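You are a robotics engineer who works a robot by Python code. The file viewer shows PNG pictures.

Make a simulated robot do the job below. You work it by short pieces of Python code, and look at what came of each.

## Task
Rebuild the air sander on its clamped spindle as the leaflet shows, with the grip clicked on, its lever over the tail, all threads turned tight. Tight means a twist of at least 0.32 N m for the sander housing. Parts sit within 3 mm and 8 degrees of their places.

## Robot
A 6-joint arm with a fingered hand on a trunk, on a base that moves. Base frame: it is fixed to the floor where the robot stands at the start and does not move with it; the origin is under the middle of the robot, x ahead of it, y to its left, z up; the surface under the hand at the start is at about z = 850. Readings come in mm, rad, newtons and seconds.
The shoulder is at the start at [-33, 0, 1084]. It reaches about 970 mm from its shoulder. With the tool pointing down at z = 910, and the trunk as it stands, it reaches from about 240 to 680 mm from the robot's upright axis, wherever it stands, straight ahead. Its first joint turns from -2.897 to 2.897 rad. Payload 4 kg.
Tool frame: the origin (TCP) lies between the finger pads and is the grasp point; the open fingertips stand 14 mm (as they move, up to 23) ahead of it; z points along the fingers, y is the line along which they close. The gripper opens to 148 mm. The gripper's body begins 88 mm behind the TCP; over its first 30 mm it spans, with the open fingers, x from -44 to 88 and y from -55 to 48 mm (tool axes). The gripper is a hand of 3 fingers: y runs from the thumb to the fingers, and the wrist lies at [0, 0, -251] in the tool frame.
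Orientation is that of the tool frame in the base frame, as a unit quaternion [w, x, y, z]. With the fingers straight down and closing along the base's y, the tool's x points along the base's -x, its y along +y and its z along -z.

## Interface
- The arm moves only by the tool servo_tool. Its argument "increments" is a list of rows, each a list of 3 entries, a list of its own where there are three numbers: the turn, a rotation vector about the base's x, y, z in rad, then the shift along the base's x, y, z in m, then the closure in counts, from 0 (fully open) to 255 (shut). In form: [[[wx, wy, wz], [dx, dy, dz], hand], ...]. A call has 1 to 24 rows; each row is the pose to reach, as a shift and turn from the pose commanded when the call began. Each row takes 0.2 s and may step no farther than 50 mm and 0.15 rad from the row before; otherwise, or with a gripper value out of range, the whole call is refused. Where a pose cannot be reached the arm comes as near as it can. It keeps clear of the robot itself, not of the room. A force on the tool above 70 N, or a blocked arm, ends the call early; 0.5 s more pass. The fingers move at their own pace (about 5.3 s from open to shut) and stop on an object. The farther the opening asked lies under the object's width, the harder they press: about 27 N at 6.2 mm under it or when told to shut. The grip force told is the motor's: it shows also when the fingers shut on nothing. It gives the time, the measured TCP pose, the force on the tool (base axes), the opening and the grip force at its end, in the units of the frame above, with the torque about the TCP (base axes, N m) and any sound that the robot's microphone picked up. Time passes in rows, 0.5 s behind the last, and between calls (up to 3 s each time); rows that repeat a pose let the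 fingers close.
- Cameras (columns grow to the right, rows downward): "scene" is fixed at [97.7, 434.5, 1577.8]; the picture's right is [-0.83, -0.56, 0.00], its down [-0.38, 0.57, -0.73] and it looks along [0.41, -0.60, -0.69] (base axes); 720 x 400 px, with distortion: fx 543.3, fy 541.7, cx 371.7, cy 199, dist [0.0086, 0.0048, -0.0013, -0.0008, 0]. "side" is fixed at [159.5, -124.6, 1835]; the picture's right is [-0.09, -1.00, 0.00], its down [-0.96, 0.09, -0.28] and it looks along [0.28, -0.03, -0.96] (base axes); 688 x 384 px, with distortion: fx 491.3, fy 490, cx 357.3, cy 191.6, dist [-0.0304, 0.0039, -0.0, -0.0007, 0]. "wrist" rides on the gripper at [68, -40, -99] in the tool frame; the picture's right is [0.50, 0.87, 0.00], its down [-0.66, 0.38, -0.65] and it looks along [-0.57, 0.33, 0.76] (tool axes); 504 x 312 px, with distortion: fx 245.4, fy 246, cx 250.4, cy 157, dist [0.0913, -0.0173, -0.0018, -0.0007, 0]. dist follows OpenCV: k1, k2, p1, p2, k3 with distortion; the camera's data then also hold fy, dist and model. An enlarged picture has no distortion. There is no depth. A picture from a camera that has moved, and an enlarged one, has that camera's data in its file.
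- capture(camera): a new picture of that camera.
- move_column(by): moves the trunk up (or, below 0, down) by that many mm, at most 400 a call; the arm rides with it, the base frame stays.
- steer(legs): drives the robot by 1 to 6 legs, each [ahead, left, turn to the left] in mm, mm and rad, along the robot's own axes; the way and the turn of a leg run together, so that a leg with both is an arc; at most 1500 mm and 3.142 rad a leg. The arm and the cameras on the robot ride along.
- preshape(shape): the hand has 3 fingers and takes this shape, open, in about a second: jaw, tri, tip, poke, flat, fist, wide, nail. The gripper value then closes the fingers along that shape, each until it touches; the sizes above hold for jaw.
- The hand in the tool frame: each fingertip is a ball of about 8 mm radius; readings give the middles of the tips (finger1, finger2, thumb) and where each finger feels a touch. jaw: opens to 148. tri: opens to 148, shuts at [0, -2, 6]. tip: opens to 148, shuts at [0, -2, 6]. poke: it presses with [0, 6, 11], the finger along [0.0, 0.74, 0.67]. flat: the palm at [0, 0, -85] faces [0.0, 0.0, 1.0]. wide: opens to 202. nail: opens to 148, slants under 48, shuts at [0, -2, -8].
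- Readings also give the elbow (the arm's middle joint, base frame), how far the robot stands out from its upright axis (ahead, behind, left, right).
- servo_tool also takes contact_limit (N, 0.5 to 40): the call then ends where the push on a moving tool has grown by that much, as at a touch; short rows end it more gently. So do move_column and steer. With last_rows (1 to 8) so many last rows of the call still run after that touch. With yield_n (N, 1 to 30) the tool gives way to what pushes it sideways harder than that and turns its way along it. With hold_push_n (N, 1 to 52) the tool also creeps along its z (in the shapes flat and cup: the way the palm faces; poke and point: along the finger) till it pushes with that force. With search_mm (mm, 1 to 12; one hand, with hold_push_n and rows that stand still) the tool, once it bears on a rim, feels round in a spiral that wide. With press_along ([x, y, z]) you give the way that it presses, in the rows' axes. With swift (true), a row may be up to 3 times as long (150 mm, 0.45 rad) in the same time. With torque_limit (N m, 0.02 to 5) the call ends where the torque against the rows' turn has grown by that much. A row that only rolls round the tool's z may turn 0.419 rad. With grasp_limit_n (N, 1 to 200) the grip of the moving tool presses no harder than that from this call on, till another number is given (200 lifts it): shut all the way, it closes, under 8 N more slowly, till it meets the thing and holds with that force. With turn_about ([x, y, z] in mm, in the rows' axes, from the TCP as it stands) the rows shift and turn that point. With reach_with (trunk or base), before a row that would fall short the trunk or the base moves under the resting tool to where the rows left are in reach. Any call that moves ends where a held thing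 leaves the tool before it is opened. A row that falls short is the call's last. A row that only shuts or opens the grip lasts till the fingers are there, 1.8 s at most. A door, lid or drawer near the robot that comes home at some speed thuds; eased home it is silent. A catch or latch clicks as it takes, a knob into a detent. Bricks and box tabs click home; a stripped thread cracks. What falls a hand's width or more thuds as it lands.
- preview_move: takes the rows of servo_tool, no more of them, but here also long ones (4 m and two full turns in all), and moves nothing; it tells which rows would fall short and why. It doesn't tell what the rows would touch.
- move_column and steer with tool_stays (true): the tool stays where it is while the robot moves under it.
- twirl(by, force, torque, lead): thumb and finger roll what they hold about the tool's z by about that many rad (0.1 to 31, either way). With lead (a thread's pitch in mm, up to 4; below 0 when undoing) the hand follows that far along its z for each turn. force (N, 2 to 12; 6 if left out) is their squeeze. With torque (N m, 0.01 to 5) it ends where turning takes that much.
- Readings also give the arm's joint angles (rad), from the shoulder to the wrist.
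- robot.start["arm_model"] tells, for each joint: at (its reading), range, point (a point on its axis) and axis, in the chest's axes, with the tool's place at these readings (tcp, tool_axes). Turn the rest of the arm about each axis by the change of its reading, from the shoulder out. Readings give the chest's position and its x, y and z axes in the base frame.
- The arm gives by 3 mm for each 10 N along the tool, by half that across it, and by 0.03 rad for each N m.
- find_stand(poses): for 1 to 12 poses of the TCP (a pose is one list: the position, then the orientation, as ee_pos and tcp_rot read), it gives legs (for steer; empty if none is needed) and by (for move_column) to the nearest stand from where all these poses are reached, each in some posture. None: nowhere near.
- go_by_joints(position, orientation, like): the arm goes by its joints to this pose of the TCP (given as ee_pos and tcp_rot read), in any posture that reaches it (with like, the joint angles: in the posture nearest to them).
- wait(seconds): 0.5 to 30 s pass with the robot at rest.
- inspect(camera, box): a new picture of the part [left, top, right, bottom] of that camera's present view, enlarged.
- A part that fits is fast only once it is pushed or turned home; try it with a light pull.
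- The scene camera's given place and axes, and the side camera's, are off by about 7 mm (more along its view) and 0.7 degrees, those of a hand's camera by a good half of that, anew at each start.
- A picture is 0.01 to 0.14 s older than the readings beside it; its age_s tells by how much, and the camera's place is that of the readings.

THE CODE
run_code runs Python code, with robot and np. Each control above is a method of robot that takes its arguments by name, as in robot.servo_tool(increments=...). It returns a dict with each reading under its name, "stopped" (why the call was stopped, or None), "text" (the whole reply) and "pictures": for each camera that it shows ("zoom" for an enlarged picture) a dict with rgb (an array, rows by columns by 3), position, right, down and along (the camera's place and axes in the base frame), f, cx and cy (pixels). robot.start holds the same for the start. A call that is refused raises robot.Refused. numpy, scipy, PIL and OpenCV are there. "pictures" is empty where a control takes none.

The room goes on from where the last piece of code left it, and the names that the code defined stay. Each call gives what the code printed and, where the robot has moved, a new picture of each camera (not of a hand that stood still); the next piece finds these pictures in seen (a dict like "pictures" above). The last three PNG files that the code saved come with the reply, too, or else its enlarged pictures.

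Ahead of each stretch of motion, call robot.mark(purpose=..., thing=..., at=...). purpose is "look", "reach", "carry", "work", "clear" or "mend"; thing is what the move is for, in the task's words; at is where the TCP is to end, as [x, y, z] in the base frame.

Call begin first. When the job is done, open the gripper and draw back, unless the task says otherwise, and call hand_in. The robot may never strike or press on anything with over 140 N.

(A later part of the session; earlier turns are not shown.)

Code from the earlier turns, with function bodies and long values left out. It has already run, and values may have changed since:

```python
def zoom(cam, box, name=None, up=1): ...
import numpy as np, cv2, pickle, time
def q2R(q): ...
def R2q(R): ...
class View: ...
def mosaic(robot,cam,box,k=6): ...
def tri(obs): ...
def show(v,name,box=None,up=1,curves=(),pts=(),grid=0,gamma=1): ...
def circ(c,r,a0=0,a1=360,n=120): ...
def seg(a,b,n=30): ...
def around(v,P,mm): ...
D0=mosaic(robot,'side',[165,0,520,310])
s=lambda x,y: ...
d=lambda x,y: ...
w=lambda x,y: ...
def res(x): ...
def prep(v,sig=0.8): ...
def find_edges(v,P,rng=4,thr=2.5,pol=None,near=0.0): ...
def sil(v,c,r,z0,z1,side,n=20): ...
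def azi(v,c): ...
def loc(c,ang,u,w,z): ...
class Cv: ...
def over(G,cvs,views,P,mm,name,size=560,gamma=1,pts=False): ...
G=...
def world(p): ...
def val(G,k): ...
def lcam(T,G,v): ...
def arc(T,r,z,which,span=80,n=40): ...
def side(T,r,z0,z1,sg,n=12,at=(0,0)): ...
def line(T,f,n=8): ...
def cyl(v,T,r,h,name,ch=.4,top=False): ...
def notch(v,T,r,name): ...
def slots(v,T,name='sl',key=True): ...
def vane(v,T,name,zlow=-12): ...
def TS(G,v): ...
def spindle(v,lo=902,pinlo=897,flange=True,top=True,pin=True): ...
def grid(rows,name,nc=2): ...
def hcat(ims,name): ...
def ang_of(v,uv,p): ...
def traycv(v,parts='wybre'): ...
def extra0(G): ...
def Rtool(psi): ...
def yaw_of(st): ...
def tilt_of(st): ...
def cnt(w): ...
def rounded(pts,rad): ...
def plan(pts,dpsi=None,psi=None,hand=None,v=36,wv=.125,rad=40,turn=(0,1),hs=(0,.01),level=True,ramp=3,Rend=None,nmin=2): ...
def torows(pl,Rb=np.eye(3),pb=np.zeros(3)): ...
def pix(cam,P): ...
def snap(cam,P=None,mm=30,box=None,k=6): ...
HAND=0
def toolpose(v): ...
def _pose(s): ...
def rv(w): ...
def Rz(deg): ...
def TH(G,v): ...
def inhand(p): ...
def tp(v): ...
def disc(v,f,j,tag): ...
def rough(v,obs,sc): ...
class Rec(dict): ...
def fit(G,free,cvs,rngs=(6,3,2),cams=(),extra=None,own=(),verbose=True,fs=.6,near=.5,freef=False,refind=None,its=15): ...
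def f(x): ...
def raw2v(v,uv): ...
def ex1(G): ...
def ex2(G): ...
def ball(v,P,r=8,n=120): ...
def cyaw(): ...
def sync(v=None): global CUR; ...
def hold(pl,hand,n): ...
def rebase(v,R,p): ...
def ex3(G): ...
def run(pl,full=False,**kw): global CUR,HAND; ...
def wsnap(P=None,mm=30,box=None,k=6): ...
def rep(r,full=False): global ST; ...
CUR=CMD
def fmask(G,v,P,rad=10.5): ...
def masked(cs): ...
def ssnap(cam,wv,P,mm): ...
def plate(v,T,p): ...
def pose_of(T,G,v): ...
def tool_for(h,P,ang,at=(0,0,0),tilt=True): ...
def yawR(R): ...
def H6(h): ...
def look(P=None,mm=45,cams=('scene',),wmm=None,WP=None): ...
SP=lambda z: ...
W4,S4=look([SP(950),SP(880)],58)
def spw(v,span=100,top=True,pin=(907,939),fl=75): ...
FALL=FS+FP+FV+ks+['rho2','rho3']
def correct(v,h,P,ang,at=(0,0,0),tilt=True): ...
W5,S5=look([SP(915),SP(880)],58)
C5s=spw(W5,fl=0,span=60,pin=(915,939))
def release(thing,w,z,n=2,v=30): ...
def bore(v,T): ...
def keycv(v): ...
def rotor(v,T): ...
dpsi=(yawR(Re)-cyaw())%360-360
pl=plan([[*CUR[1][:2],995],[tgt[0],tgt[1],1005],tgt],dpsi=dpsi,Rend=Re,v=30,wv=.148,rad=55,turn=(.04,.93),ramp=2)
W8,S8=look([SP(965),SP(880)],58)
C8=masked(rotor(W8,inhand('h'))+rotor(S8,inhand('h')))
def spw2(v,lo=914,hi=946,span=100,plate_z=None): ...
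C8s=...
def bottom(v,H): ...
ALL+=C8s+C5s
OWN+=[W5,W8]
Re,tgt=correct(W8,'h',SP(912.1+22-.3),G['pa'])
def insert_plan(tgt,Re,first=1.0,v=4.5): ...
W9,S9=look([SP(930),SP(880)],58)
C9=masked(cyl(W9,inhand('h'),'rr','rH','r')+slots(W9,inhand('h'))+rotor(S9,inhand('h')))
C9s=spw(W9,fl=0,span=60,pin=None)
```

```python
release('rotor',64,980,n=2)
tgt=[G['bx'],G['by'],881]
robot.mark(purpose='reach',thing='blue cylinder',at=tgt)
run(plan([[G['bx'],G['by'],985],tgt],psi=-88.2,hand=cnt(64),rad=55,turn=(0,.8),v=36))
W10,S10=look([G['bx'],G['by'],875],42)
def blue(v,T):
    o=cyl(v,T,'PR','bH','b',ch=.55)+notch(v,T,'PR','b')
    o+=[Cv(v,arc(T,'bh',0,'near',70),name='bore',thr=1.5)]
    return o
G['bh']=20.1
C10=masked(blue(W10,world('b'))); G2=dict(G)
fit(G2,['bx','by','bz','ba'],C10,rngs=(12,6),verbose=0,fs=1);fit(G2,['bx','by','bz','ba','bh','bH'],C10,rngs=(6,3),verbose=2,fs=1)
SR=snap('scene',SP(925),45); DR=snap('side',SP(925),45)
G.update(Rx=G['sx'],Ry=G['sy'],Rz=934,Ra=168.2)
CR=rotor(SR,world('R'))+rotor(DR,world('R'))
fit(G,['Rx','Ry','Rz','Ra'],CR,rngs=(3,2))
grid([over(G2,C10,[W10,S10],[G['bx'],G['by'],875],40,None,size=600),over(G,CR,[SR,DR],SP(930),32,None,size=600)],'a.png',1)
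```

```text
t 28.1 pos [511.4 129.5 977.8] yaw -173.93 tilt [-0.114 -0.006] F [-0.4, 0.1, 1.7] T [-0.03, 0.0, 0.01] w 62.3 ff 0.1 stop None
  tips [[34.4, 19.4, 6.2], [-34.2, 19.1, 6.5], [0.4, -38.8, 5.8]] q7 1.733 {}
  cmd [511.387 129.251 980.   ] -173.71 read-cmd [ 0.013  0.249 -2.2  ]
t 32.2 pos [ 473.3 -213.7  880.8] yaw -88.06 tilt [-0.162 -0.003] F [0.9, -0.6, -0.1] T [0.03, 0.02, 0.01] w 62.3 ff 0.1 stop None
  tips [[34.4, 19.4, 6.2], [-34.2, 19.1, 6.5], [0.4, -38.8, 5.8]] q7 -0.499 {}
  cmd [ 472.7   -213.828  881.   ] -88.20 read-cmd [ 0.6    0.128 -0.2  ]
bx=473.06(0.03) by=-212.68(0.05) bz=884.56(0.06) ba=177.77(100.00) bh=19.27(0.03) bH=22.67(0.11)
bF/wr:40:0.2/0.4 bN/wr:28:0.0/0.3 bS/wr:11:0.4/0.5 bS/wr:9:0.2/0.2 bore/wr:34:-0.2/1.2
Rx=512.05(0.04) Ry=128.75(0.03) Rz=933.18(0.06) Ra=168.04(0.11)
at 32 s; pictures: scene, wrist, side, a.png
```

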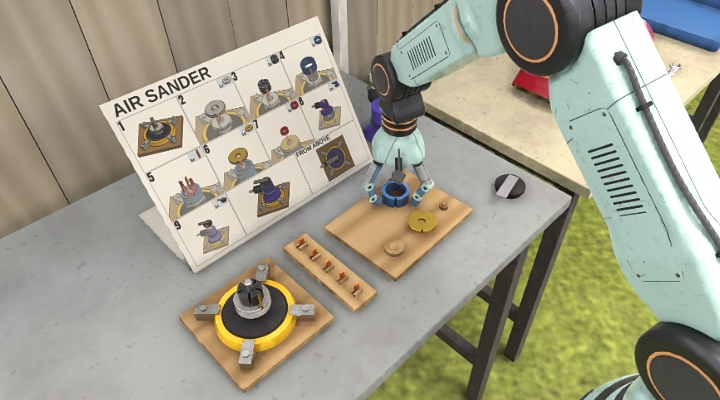

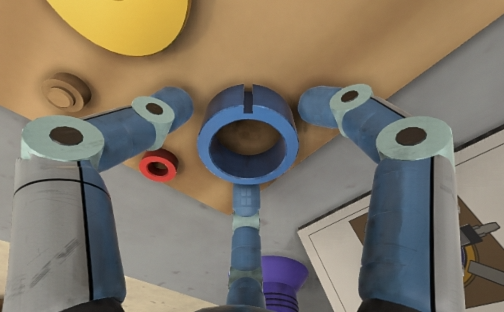

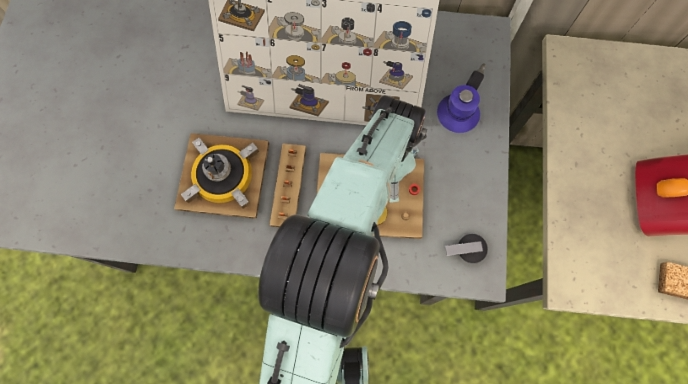

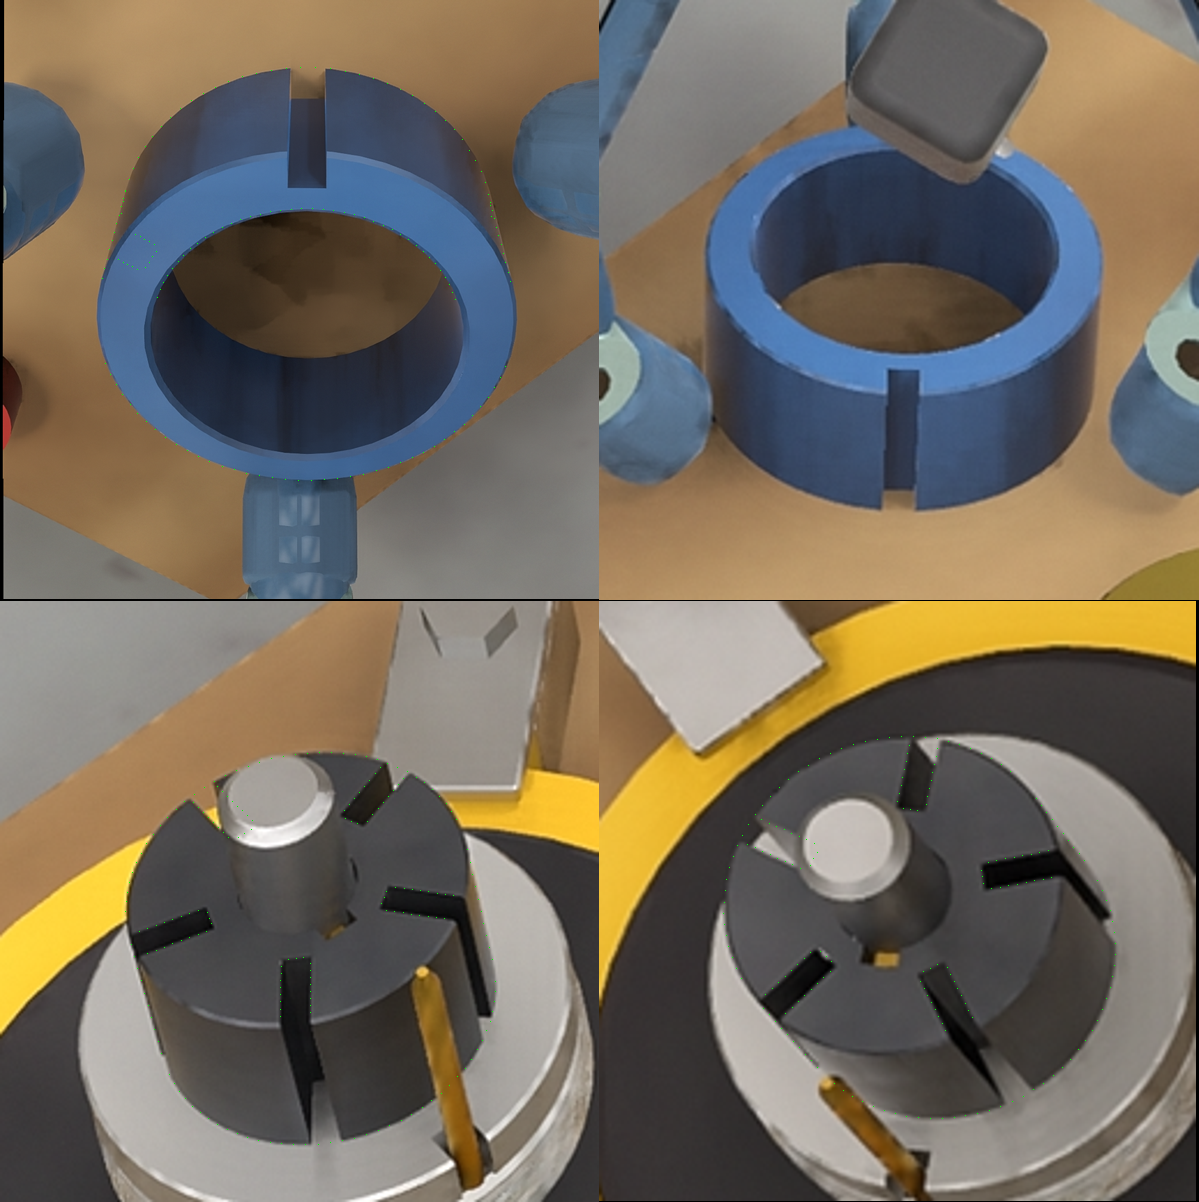

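```python
def off(T,k):
    def T2(G,v):
        R,t=T(G,v); return R,t+R[:,0]*G[k]
    return T2
def blue(v,T):
    o=cyl(v,T,'PR','bH','b',ch=.55)+notch(v,T,'PR','b')
    o+=[Cv(v,arc(off(T,'be'),'bi',-.55,'far',100,50),name='bore',thr=1.5),Cv(v,arc(off(T,'be'),lambda G:G['bi']+.55,0,'near',45,20),name='boreN',thr=1.5)]
    return o
G.update(be=-1,bi=19.9); G2.update(be=-1,bi=19.9,ba=121.8)
C10=masked(blue(W10,world('b')))
fit(G2,['bx','by','bz','ba','bi','be','bH'],C10,rngs=(8,4,3),verbose=2,fs=1)
for k in ('bi','be','bH'): G[k]=G2[k]
tgt=[G2['bx'],G2['by'],881]
robot.mark(purpose='reach',thing='blue cylinder',at=tgt)
run(hold(plan([tgt],hand=cnt(58),nmin=1,ramp=1),255,2),grasp_limit_n=18)
W11,S11=look([G['bx'],G['by'],875],42)
G.update(hx=0,hy=0,hz=5,ha=-150,htx=0,hty=0)
C11=masked(blue(W11,inhand('h')))
def fit_hand(cs,own=(),big=14,verbose=1):
    g0={k:G[k] for k in H6('h')}; ex=lambda G:[(G[k]-g0[k])/2 for k in g0]
    fit(G,H6('h')[:4],cs,rngs=(big,8),verbose=0,fs=1,extra=ex,own=own); fit(G,H6('h'),cs,rngs=(8,4,3),verbose=verbose,fs=1,extra=ex,own=own)
fit_hand(C11,verbose=2)
over(G,C11,[W11],[G['bx'],G['by'],875],40,'b.png',size=700)
```

```text
bx=472.95(0.03) by=-212.33(0.04) bz=884.88(0.05) ba=121.60(0.07) bi=19.58(0.02) be=-1.38(0.03) bH=22.17(0.09)
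bF/wr:40:0.0/0.2 bN/wr:37:0.0/0.2 bS/wr:11:0.1/0.2 bS/wr:11:-0.3/0.3 bn/wr:5:-0.6/0.6 bn/wr:5:0.5/0.5 bnb/wr:4:2.3/2.3 bore/wr:50:0.0/0.4 boreN/wr:20:0.3/0.3
t 33.6 pos [ 473.5 -212.4  881.1] yaw -88.06 tilt [-0.162 -0.003] F [1.4, 0.2, -0.7] T [-0.01, 0.02, -0.01] w 47.6 ff 18.3 stop None
  tips [[27.0, 16.0, 4.0], [-28.2, 15.9, 6.0], [0.4, -29.4, 5.1]] q7 -0.496 {'mean force': [0.0, 0.22, 0.34], 'touch': [[21.9, 13.8, 5.0], [-23.5, 13.7, 4.1], [0.1, -24.7, 4.9]]}
  cmd [ 472.951 -212.333  881.   ] -88.20 read-cmd [ 0.549 -0.067  0.1  ]
hx=-0.30(0.03) hy=0.67(0.03) hz=4.58(0.04) ha=-149.63(0.08) htx=-0.28(0.09) hty=0.44(0.08)
bF/wr:40:0.0/0.3 bN/wr:22:0.1/0.2 bS/wr:1:0.1/0.1 bn/wr:5:-0.5/0.5 bn/wr:5:0.3/0.3 bnb/wr:4:1.8/1.8 bore/wr:50:0.0/0.4 boreN/wr:20:-0.2/0.6
at 34 s; pictures: scene, wrist, side, b.png
```

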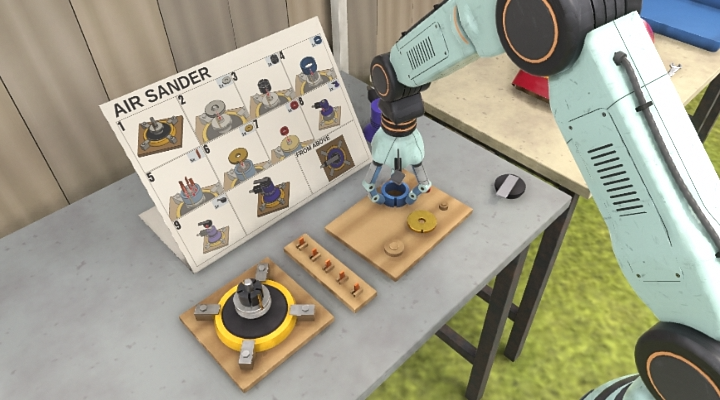

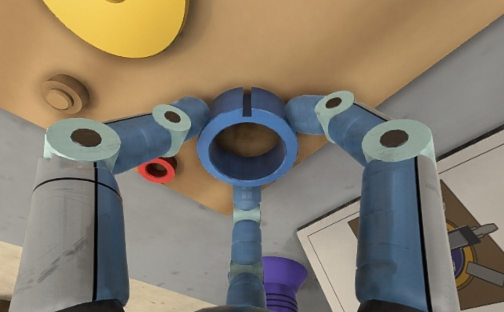

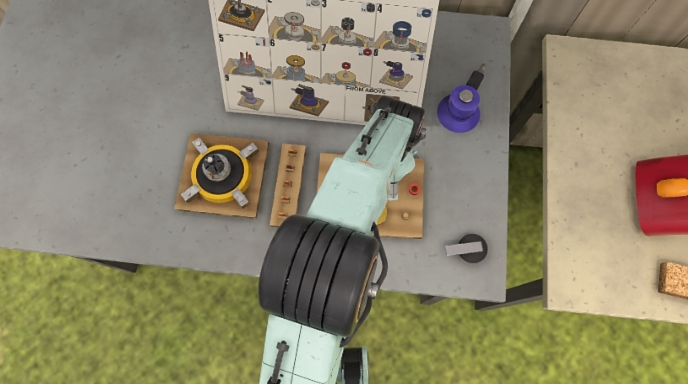

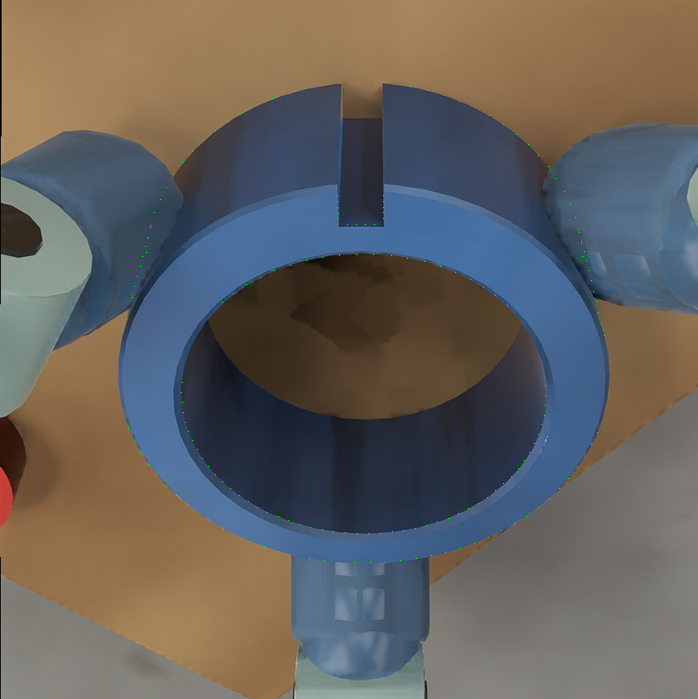

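```python
BP=lambda z:loc(SP(0),G['pa'],.2,0,z)
Re,tgt=tool_for('h',BP(944.5+22.2),G['pa'],tilt=False); print(tgt,yawR(Re))
pl=plan([[*CUR[1][:2],995],[tgt[0],tgt[1],1010],tgt],psi=yawR(Re),Rend=Re,v=34,rad=55,turn=(.06,.85))
robot.mark(purpose='carry',thing='blue cylinder',at=tgt.tolist())
run(pl)
W12,S12=look([SP(960),SP(880)],58)
C12=masked(blue(W12,inhand('h'))+blue(S12,inhand('h'))); C12s=spw(W12,pin=(913,939),fl=0)
fit_hand(C12+C12s,own=[W12],verbose=2)
print(pose_of(inhand('h'),G,W12),bottom(W12,22)-BP(0))
over(G,C12+C12s,[W12,S12],SP(940),55,'a.png',size=800)
```

```text
[511.72  128.146 962.122] -41.8173952753705
t 37.5 pos [512.5 127.7 962.7] yaw -41.84 tilt [0.148 0.066] F [-0.6, 0.7, -1.5] T [-0.01, 0.02, -0.01] w 48.1 ff 18.0 stop None
  tips [[27.0, 16.0, 4.0], [-27.4, 15.7, 4.3], [0.4, -29.4, 5.1]] q7 -0.581 {'touch': [[21.9, 13.7, 5.5], [-22.8, 15.2, 4.2], [-0.8, -24.9, 4.9]]}
  cmd [511.72  128.146 962.122] -41.82 read-cmd [ 0.78  -0.446  0.578]
hx=-0.26(0.03) hy=1.08(0.03) hz=4.51(0.04) ha=-149.63(0.09) htx=-0.53(0.09) hty=0.25(0.07)
 own [ 1.271  1.786  0.933  0.472 -0.081 -0.433] tool [512.193 128.065 961.69  -41.764   0.073   0.102]
bF/wr:40:-0.0/0.3 bN/wr:24:-0.5/0.5 bS/wr:1:1.3/1.3 bn/wr:5:-0.3/0.3 bn/wr:5:0.8/0.8 bnb/wr:4:2.4/2.4 bore/wr:49:-0.1/0.4 boreN/wr:20:0.0/0.4 bF/sc:30:0.3/0.8 bN/sc:25:-0.2/1.0 bS/sc:6:-0.8/1.5 bn/sc:5:-2.1/2.1 bn/sc:5:-2.1/2.1 bnb/sc:4:1.0/1.0 bore/sc:50:-1.2/1.3 boreN/sc:20:-0.5/0.9 blk/wr:73:0.2/0.3 top/wr:38:-0.6/0.9 pin/wr:12:0.3/0.3 pin/wr:14:0.9/1.2
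[512.726 129.037 966.203 168.605  -0.158   0.639] [  0.537   0.129 944.204]
at 37 s; pictures: scene, wrist, side, a.png
```

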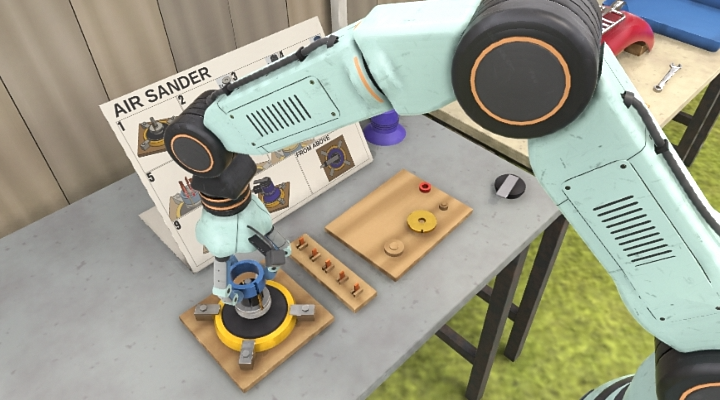

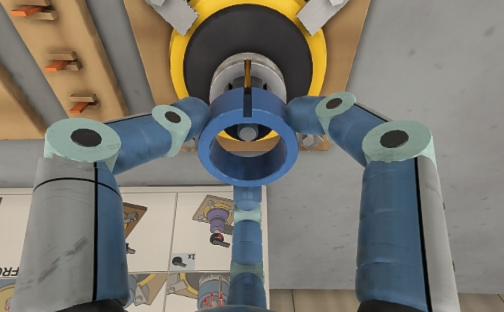

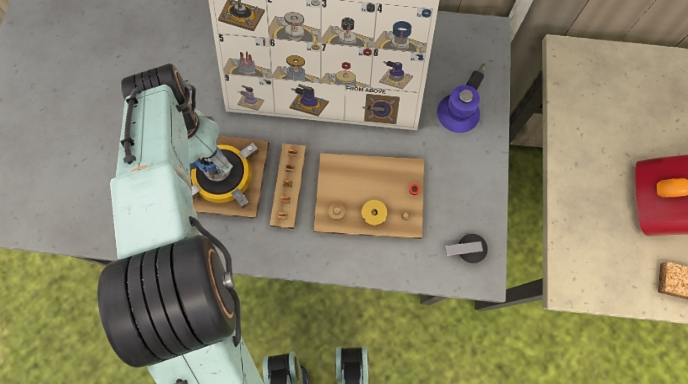

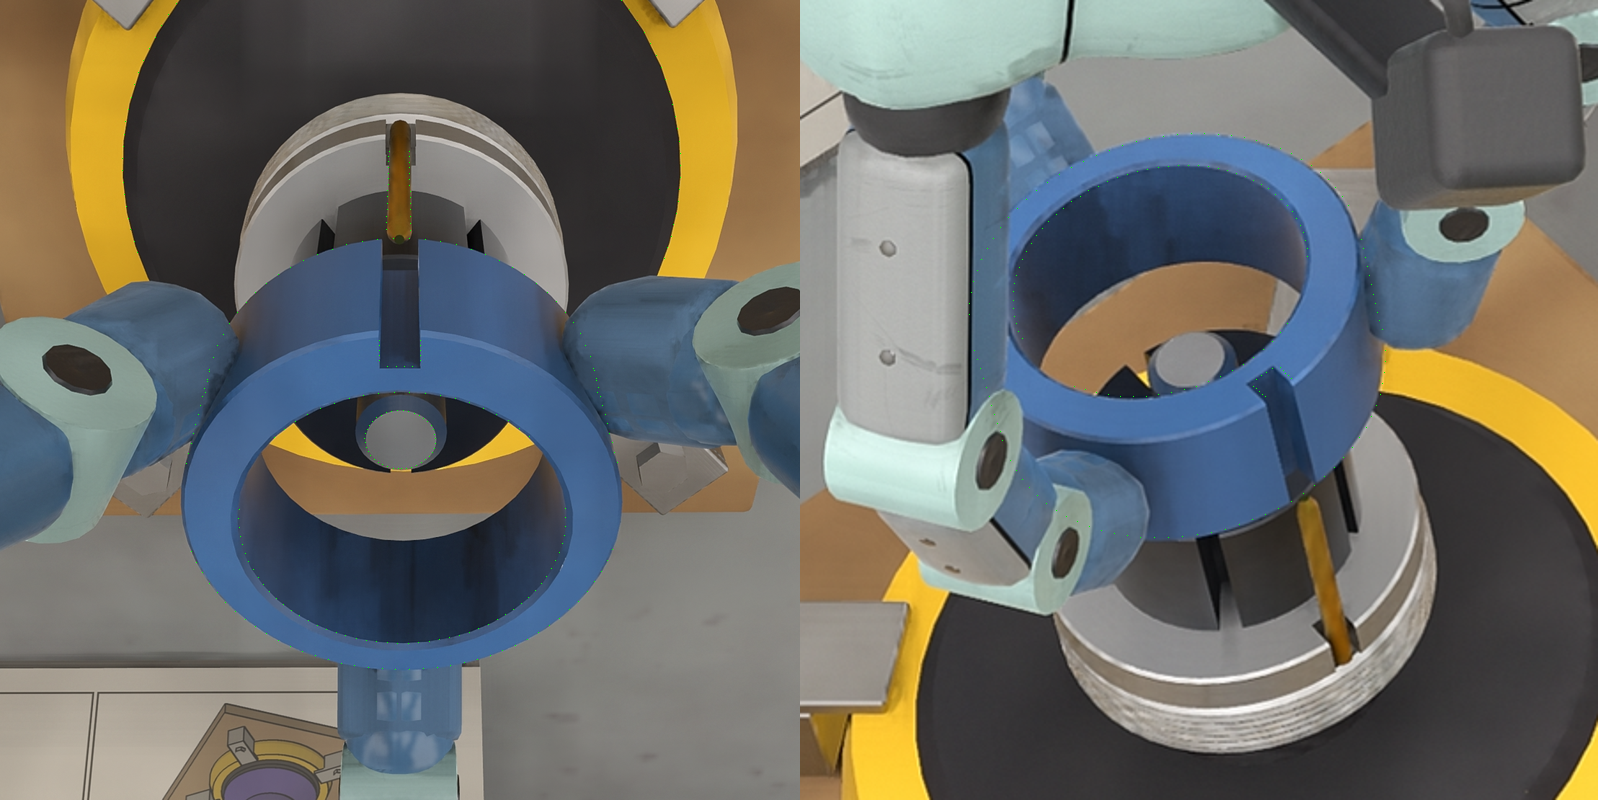

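```python
W12,S12=look([SP(960),SP(880)],58)
C12=masked(blue(W12,inhand('h'))+blue(S12,inhand('h'))); C12s=spw(W12,pin=(913,939),fl=0)
fit_hand(C12+C12s,own=[W12],verbose=2,big=6)
print(pose_of(inhand('h'),G,W12),bottom(W12,22)-BP(0))
c=spw(S12,pin=(913,935),fl=0)
for a in c: a.find(G,3); print(a.name,a.ok.sum(),np.median(a.res(G)),np.median(abs(a.res(G))))
```

```text
hx=-0.26(0.03) hy=1.07(0.03) hz=4.52(0.04) ha=-149.64(0.09) htx=-0.52(0.09) hty=0.26(0.07)
 own [ 1.261  1.775  0.925  0.471 -0.08  -0.433] tool [512.192 128.066 961.689 -41.764   0.072   0.102]
bF/wr:40:-0.0/0.3 bN/wr:24:-0.5/0.5 bS/wr:1:1.2/1.2 bn/wr:5:-0.3/0.3 bn/wr:5:0.8/0.8 bnb/wr:4:2.4/2.4 bore/wr:50:-0.1/0.4 boreN/wr:20:0.0/0.4 bF/sc:30:0.4/0.8 bN/sc:25:-0.2/1.0 bS/sc:6:-0.8/1.5 bn/sc:5:-2.1/2.1 bn/sc:5:-2.1/2.1 bnb/sc:4:1.0/1.0 bore/sc:50:-1.2/1.3 boreN/sc:20:-0.5/0.9 blk/wr:73:0.2/0.3 top/wr:38:-0.6/0.9 pin/wr:12:0.3/0.3 pin/wr:14:0.8/1.1
[512.719 129.034 966.21  168.592  -0.147   0.644] [  0.528   0.13  944.212]
blk 80 -0.0018803168504387439 0.07943729162887815
top 39 -0.21238158938030427 0.2342361244840252
pin 14 0.008992131900147207 0.18311502670563384
pin 14 0.47398147053531314 0.4810293956521821
at 37 s; pictures: 473_zoom.png, 475_zoom.png, 476_zoom.png
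```

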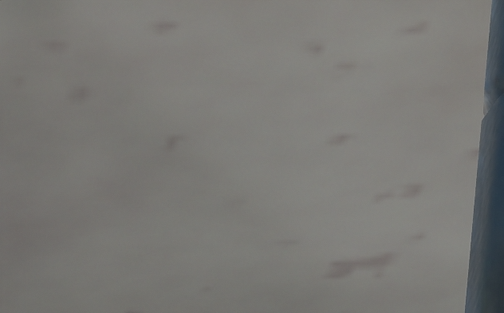

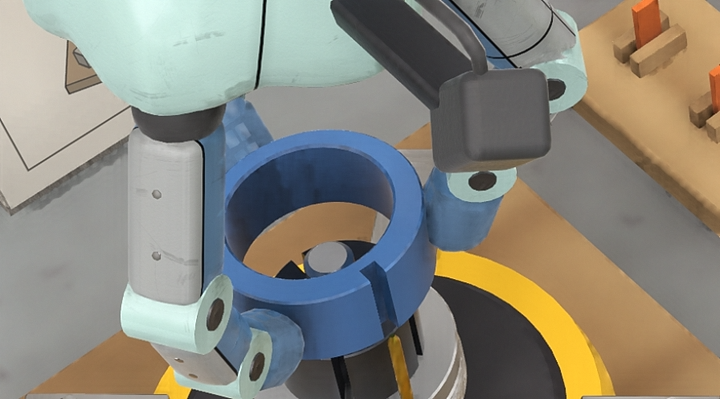

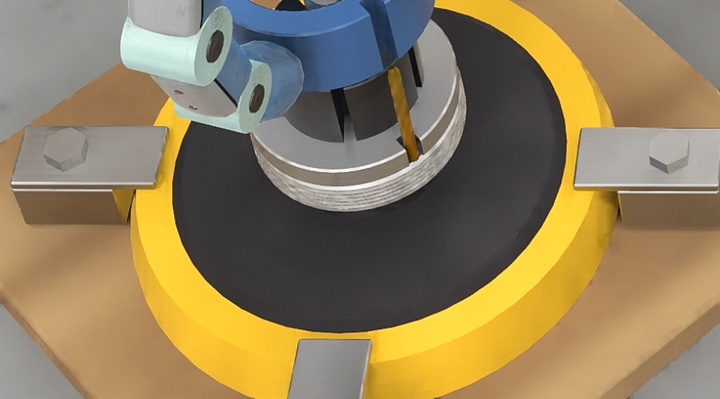

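```python
rep(robot.wait(seconds=0.6))
W12,S12=look([SP(960),SP(880)],58)
C12=masked(blue(W12,inhand('h'))+blue(S12,inhand('h'))); C12s=spw(W12,pin=(913,939),fl=0)
fit_hand(C12+C12s,own=[W12],verbose=2,big=8)
print(pose_of(inhand('h'),G,W12),bottom(W12,22)-BP(0))
over(G,C12+C12s,[W12,S12],SP(945),40,'a.png',size=500)
```

```text
t 38.1 pos [512.5 127.5 962.9] yaw -41.84 tilt [0.148 0.066] F [-0.4, -0.3, -0.5] T [0.03, 0.0, 0.01] w 48.1 ff 18.3 stop None
  tips [[27.0, 16.0, 4.0], [-27.4, 15.7, 4.3], [0.4, -29.4, 5.1]] q7 -0.581 {'mean force': [-0.12, 0.3, -0.71], 'touch': [[22.1, 13.8, 4.4], [-23.5, 14.8, 5.2], [-0.1, -24.6, 4.8]]}
hx=-0.28(0.03) hy=1.03(0.02) hz=4.57(0.04) ha=-149.73(0.09) htx=-0.51(0.09) hty=0.27(0.07)
 own [ 1.873  0.312  0.815  0.212 -0.479 -0.058] tool [511.933 127.667 962.064 -41.771   0.107   0.018]
bF/wr:40:-0.1/0.3 bN/wr:24:-0.1/0.1 bS/wr:1:0.8/0.8 bn/wr:5:-0.3/0.4 bn/wr:5:1.0/1.0 bnb/wr:4:2.5/2.5 bore/wr:49:-0.1/0.4 boreN/wr:20:0.2/0.4 bF/sc:31:0.0/0.2 bN/sc:24:-0.7/0.7 bS/sc:7:-0.1/1.5 bn/sc:5:-0.8/0.8 bn/sc:5:-0.7/0.7 bnb/sc:4:0.5/0.5 bore/sc:50:-0.3/0.4 boreN/sc:20:-0.8/0.9 blk/wr:72:-0.0/0.3 top/wr:38:-0.6/0.7 pin/wr:14:0.4/0.4 pin/wr:14:0.9/1.0
[512.407 128.613 966.636 168.496  -0.093   0.564] [  0.247  -0.27  944.637]
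at 38 s; pictures: scene, wrist, side, a.png
```

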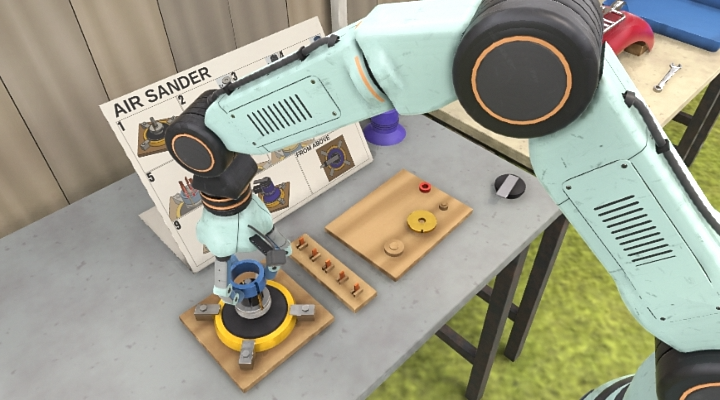

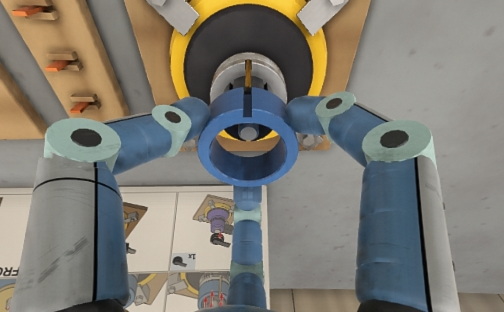

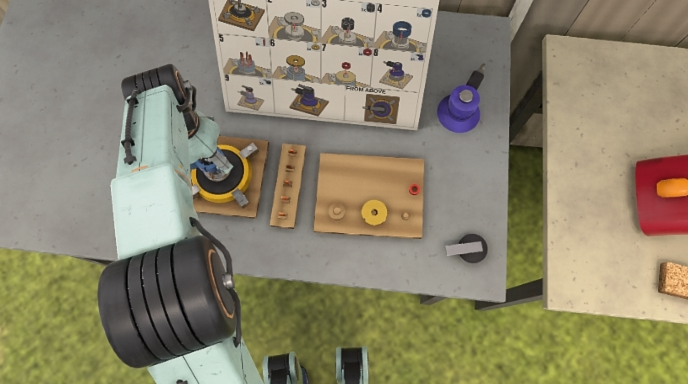

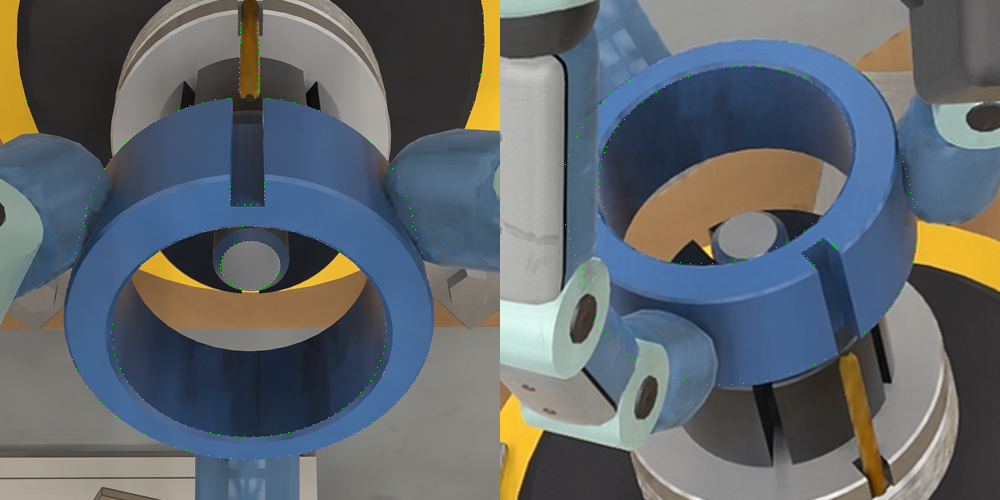

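```python
W12.own[3:]=[.2,-.3,-.2]
Re,tgt=correct(W12,'h',BP(911.3+22.2),G['pa']); print(tgt,CUR[1])
robot.mark(purpose='carry',thing='blue cylinder',at=tgt.tolist())
run(insert_plan(tgt,Re),contact_limit=6)
W13,S13=look([SP(930),SP(880)],58)
C13=masked(blue(W13,inhand('h'))+blue(S13,inhand('h'))); C13s=spw(W13,fl=0,span=60,pin=(913,939))
fit_hand(C13+C13s,own=[W13],big=8); print(pose_of(inhand('h'),G,W13))
over(G,C13+C13s,[W13,S13],SP(925),45,'a.png',size=700)
```

```text
[511.315 128.208 929.122] [511.72  128.146 962.122]
t 40.2 pos [511.9 127.6 929.1] yaw -41.73 tilt [ 0.076 -0.765] F [0.1, -0.2, 0.1] T [0.02, 0.05, 0.01] w 47.8 ff 18.4 stop None
  tips [[25.9, 16.8, 5.1], [-27.6, 16.6, 4.4], [0.4, -29.4, 5.1]] q7 -0.572 {'touch': [[21.9, 14.3, 5.2], [-22.9, 14.0, 5.1], [-0.5, -25.5, 5.1]]}
  cmd [511.315 128.208 929.122] -41.76 read-cmd [ 0.585 -0.608 -0.022]
hx=-0.15(0.03) hy=1.09(0.02) hz=4.61(0.04) ha=-150.29(0.09) htx=-0.52(0.09) hty=0.21(0.08)
 own [-1.035 -0.385  0.023  0.097 -0.065  0.545] tool [511.412 128.143 929.667 -41.763   0.033  -0.586]
[511.981 129.051 934.279 167.952  -0.217  -0.083]
at 40 s; pictures: scene, wrist, side, a.png
```

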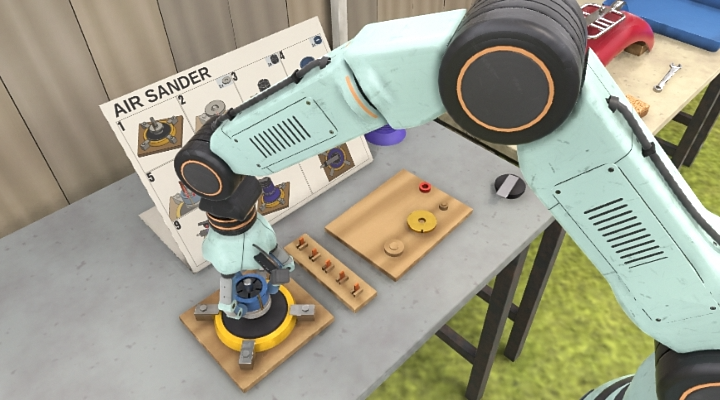

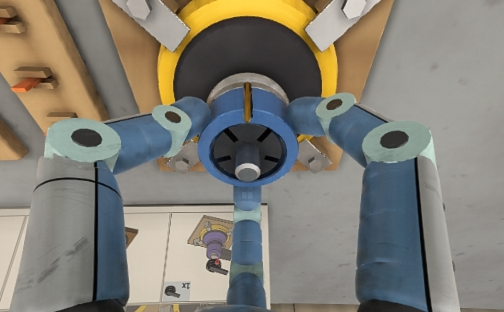

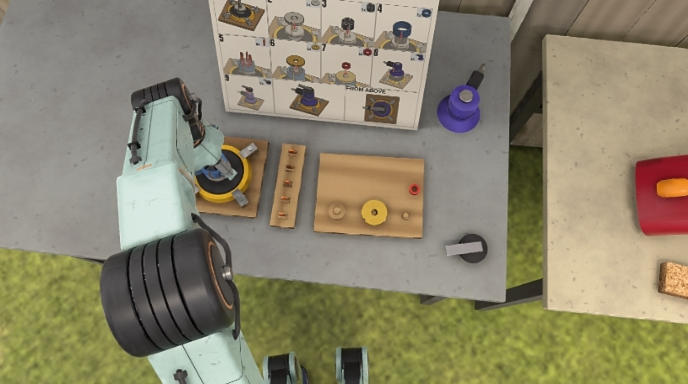

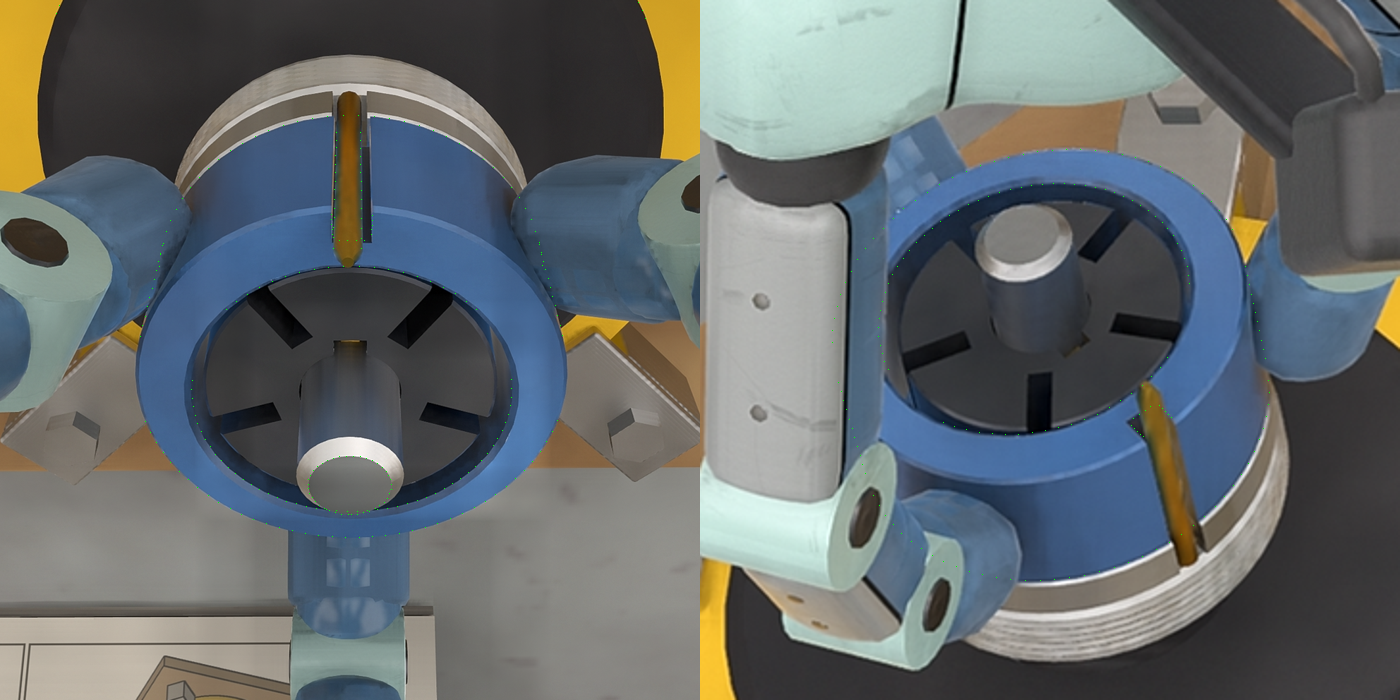

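```python
release('blue cylinder',64,980,n=2)
SR=snap('scene',SP(925),45)
G.update(Bx=G['sx'],By=G['sy'],Bz=933.6,Ba=168)
CB=blue(SR,world('B')); fit(G,['Bx','By','Ba'],CB,rngs=(3,2))
o=[(D0,np.array([1080,344])/.6)]
Sh=snap('scene',[590,-385,900],75); show(Sh,'a.png',up=1.5,grid=50)
print(D0.onz(np.array([1052,408])/.6,854))
for P,psi in (([590,-385,925],-60),([500,143,950],102),([500,143,950],-258)):
    print(robot.find_stand(poses=[list(P)+R2q(Rtool(psi))])['text'])
zoom('side',[150,240,560,384],'b.png',1.5); zoom('scene',[400,150,720,400],'c.png',1.5)
```

```text
t 42.4 pos [511.5 128.4 979.4] yaw -41.84 tilt [ 0.214 -0.082] F [0.0, -0.2, 0.0] T [0.0, 0.0, -0.02] w 65.5 ff 0.1 stop None
  tips [[35.0, 19.6, 5.2], [-33.9, 19.4, 6.1], [0.1, -40.1, 4.7]] q7 -0.579 {}
  cmd [511.315 128.208 980.   ] -41.76 read-cmd [ 0.185  0.192 -0.6  ]
Bx=512.44(0.05) By=128.62(0.04) Ba=167.49(0.22)
[ 607.068 -387.985  854.   ]
legs: [[150.0, -75.0, 0.0]]
by: 0.0
legs: [[75.0, 0.0, 0.0]]
by: 0.0
legs: [[75.0, 0.0, 0.0]]
by: 0.0
at 42 s; pictures: scene, wrist, side, a.png, b.png, c.png
```

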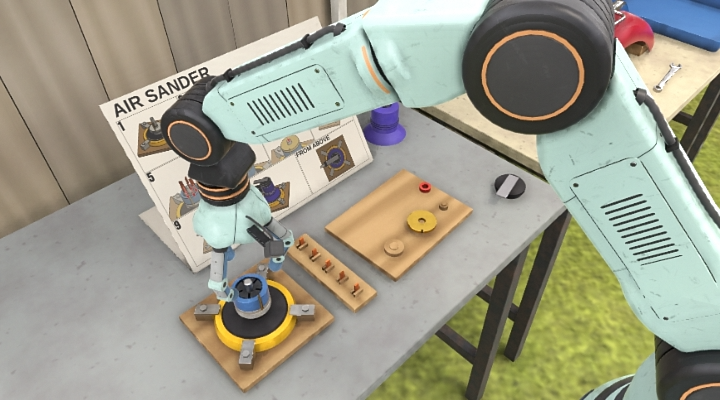

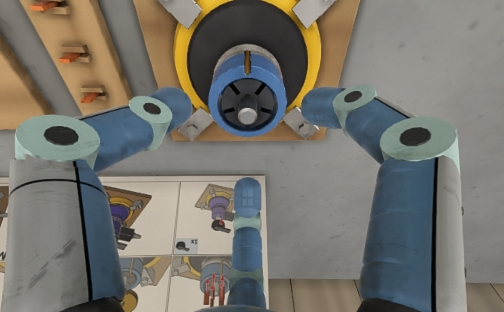

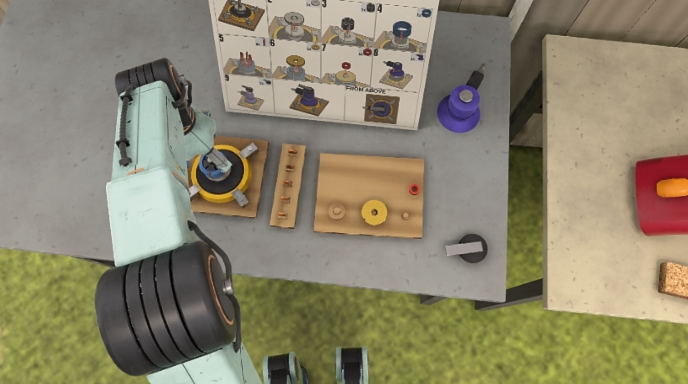

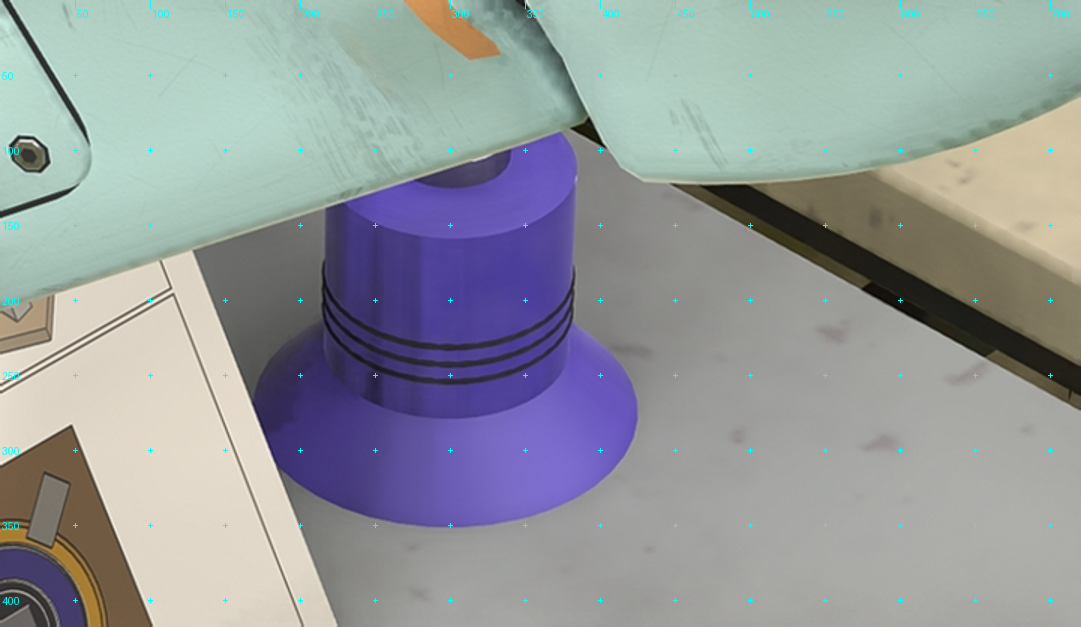

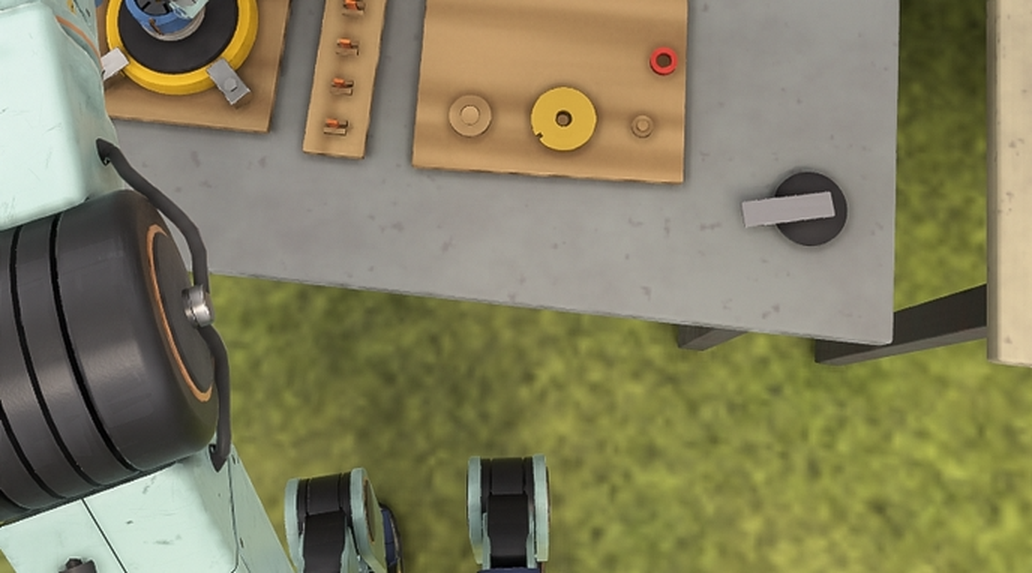

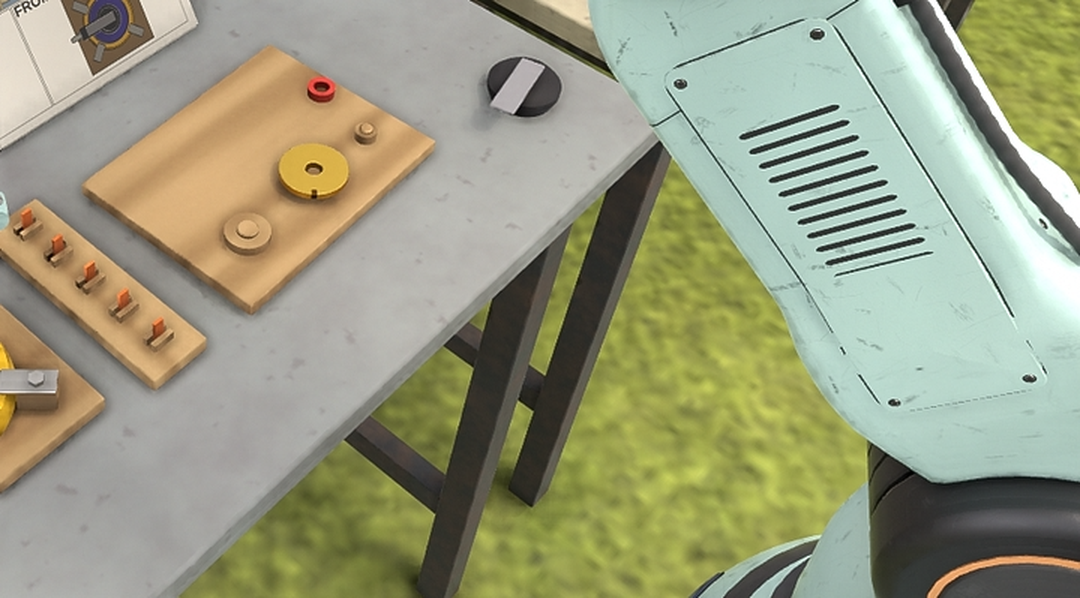

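```python
WR=wsnap([SP(935),SP(880)],58)
CRw=masked(slots(WR,world('R'))+blue(WR,world('B')))+spw(WR,pin=(913,939),fl=0)
DR=snap('side',SP(925),45)
fit(G,['Rx','Ry','Ra','Bx','By','Bz','Ba'],CRw+CB+slots(SR,world('R')),rngs=(8,4,3),own=[WR],fs=1)
robot.mark(purpose='clear',thing='blue cylinder',at=[511.3,128.2,1010])
run(plan([[*CUR[1][:2],1010]],ramp=1))
robot.mark(purpose='reach',thing='vane',at=[546,-22,1010])
r=rep(robot.steer(legs=[[35,-150,0]]),full=True); sync()
over(G,CRw,[WR],SP(935),35,'a.png',size=700,gamma=.7)
```

```text
Rx=512.29(0.02) Ry=128.82(0.02) Ra=167.99(0.07) Bx=511.92(0.04) By=128.99(0.02) Bz=934.51(0.07) Ba=167.82(0.10)
 own [ 2.105 -1.695 -0.86   0.439  0.225 -0.401] tool [511.753 128.434 979.599 -41.814   0.121  -0.097]
t 43.2 pos [ 512.4  127.2 1009.5] yaw -41.84 tilt [0.148 0.066] F [0.2, -0.4, -0.2] T [-0.03, 0.01, 0.01] w 65.5 ff 0.1 stop None
  tips [[35.0, 19.6, 5.2], [-33.9, 19.4, 6.1], [0.1, -40.1, 4.7]] q7 -0.581 {}
  cmd [ 511.315  128.208 1010.   ] -41.76 read-cmd [ 1.085 -1.008 -0.5  ]
time: 45.0
ee_pos: [546.7, -23.9, 1010.3]
tcp_rot: [-0.001, 0.356, 0.934, 0.002]
force: [-0.4, -0.2, -0.3]
wrist_torque: [0.01, -0.01, 0.01]
grip_width: 65.5
finger_force: 0.0
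shape: jaw
fingertips: [[35.0, 19.6, 5.2], [-33.9, 19.4, 6.1], [0.1, -40.1, 4.7]]
joint angles: [-0.244, 0.408, 0.0, 1.466, -0.04, 1.107, -0.583]
elbow: [233.8, -104.0, 1381.5]
trunk travel left (down, up): [-236.0, 80.0]
robot x, y, heading: [34.1, -151.8, 0.0]
stands out: [587.0, 298.0, 358.0, 260.0]
chest position: [-27.8, -151.7, 1088.9]
chest axes: [[0.9866, 0.0003, -0.1631], [0.0, 1.0, 0.0017], [0.1631, -0.0016, 0.9866]]
  CUR [ 546.79   -24.207 1009.228  -41.864    0.371   -0.023]
at 45 s; pictures: scene, wrist, side, a.png
```

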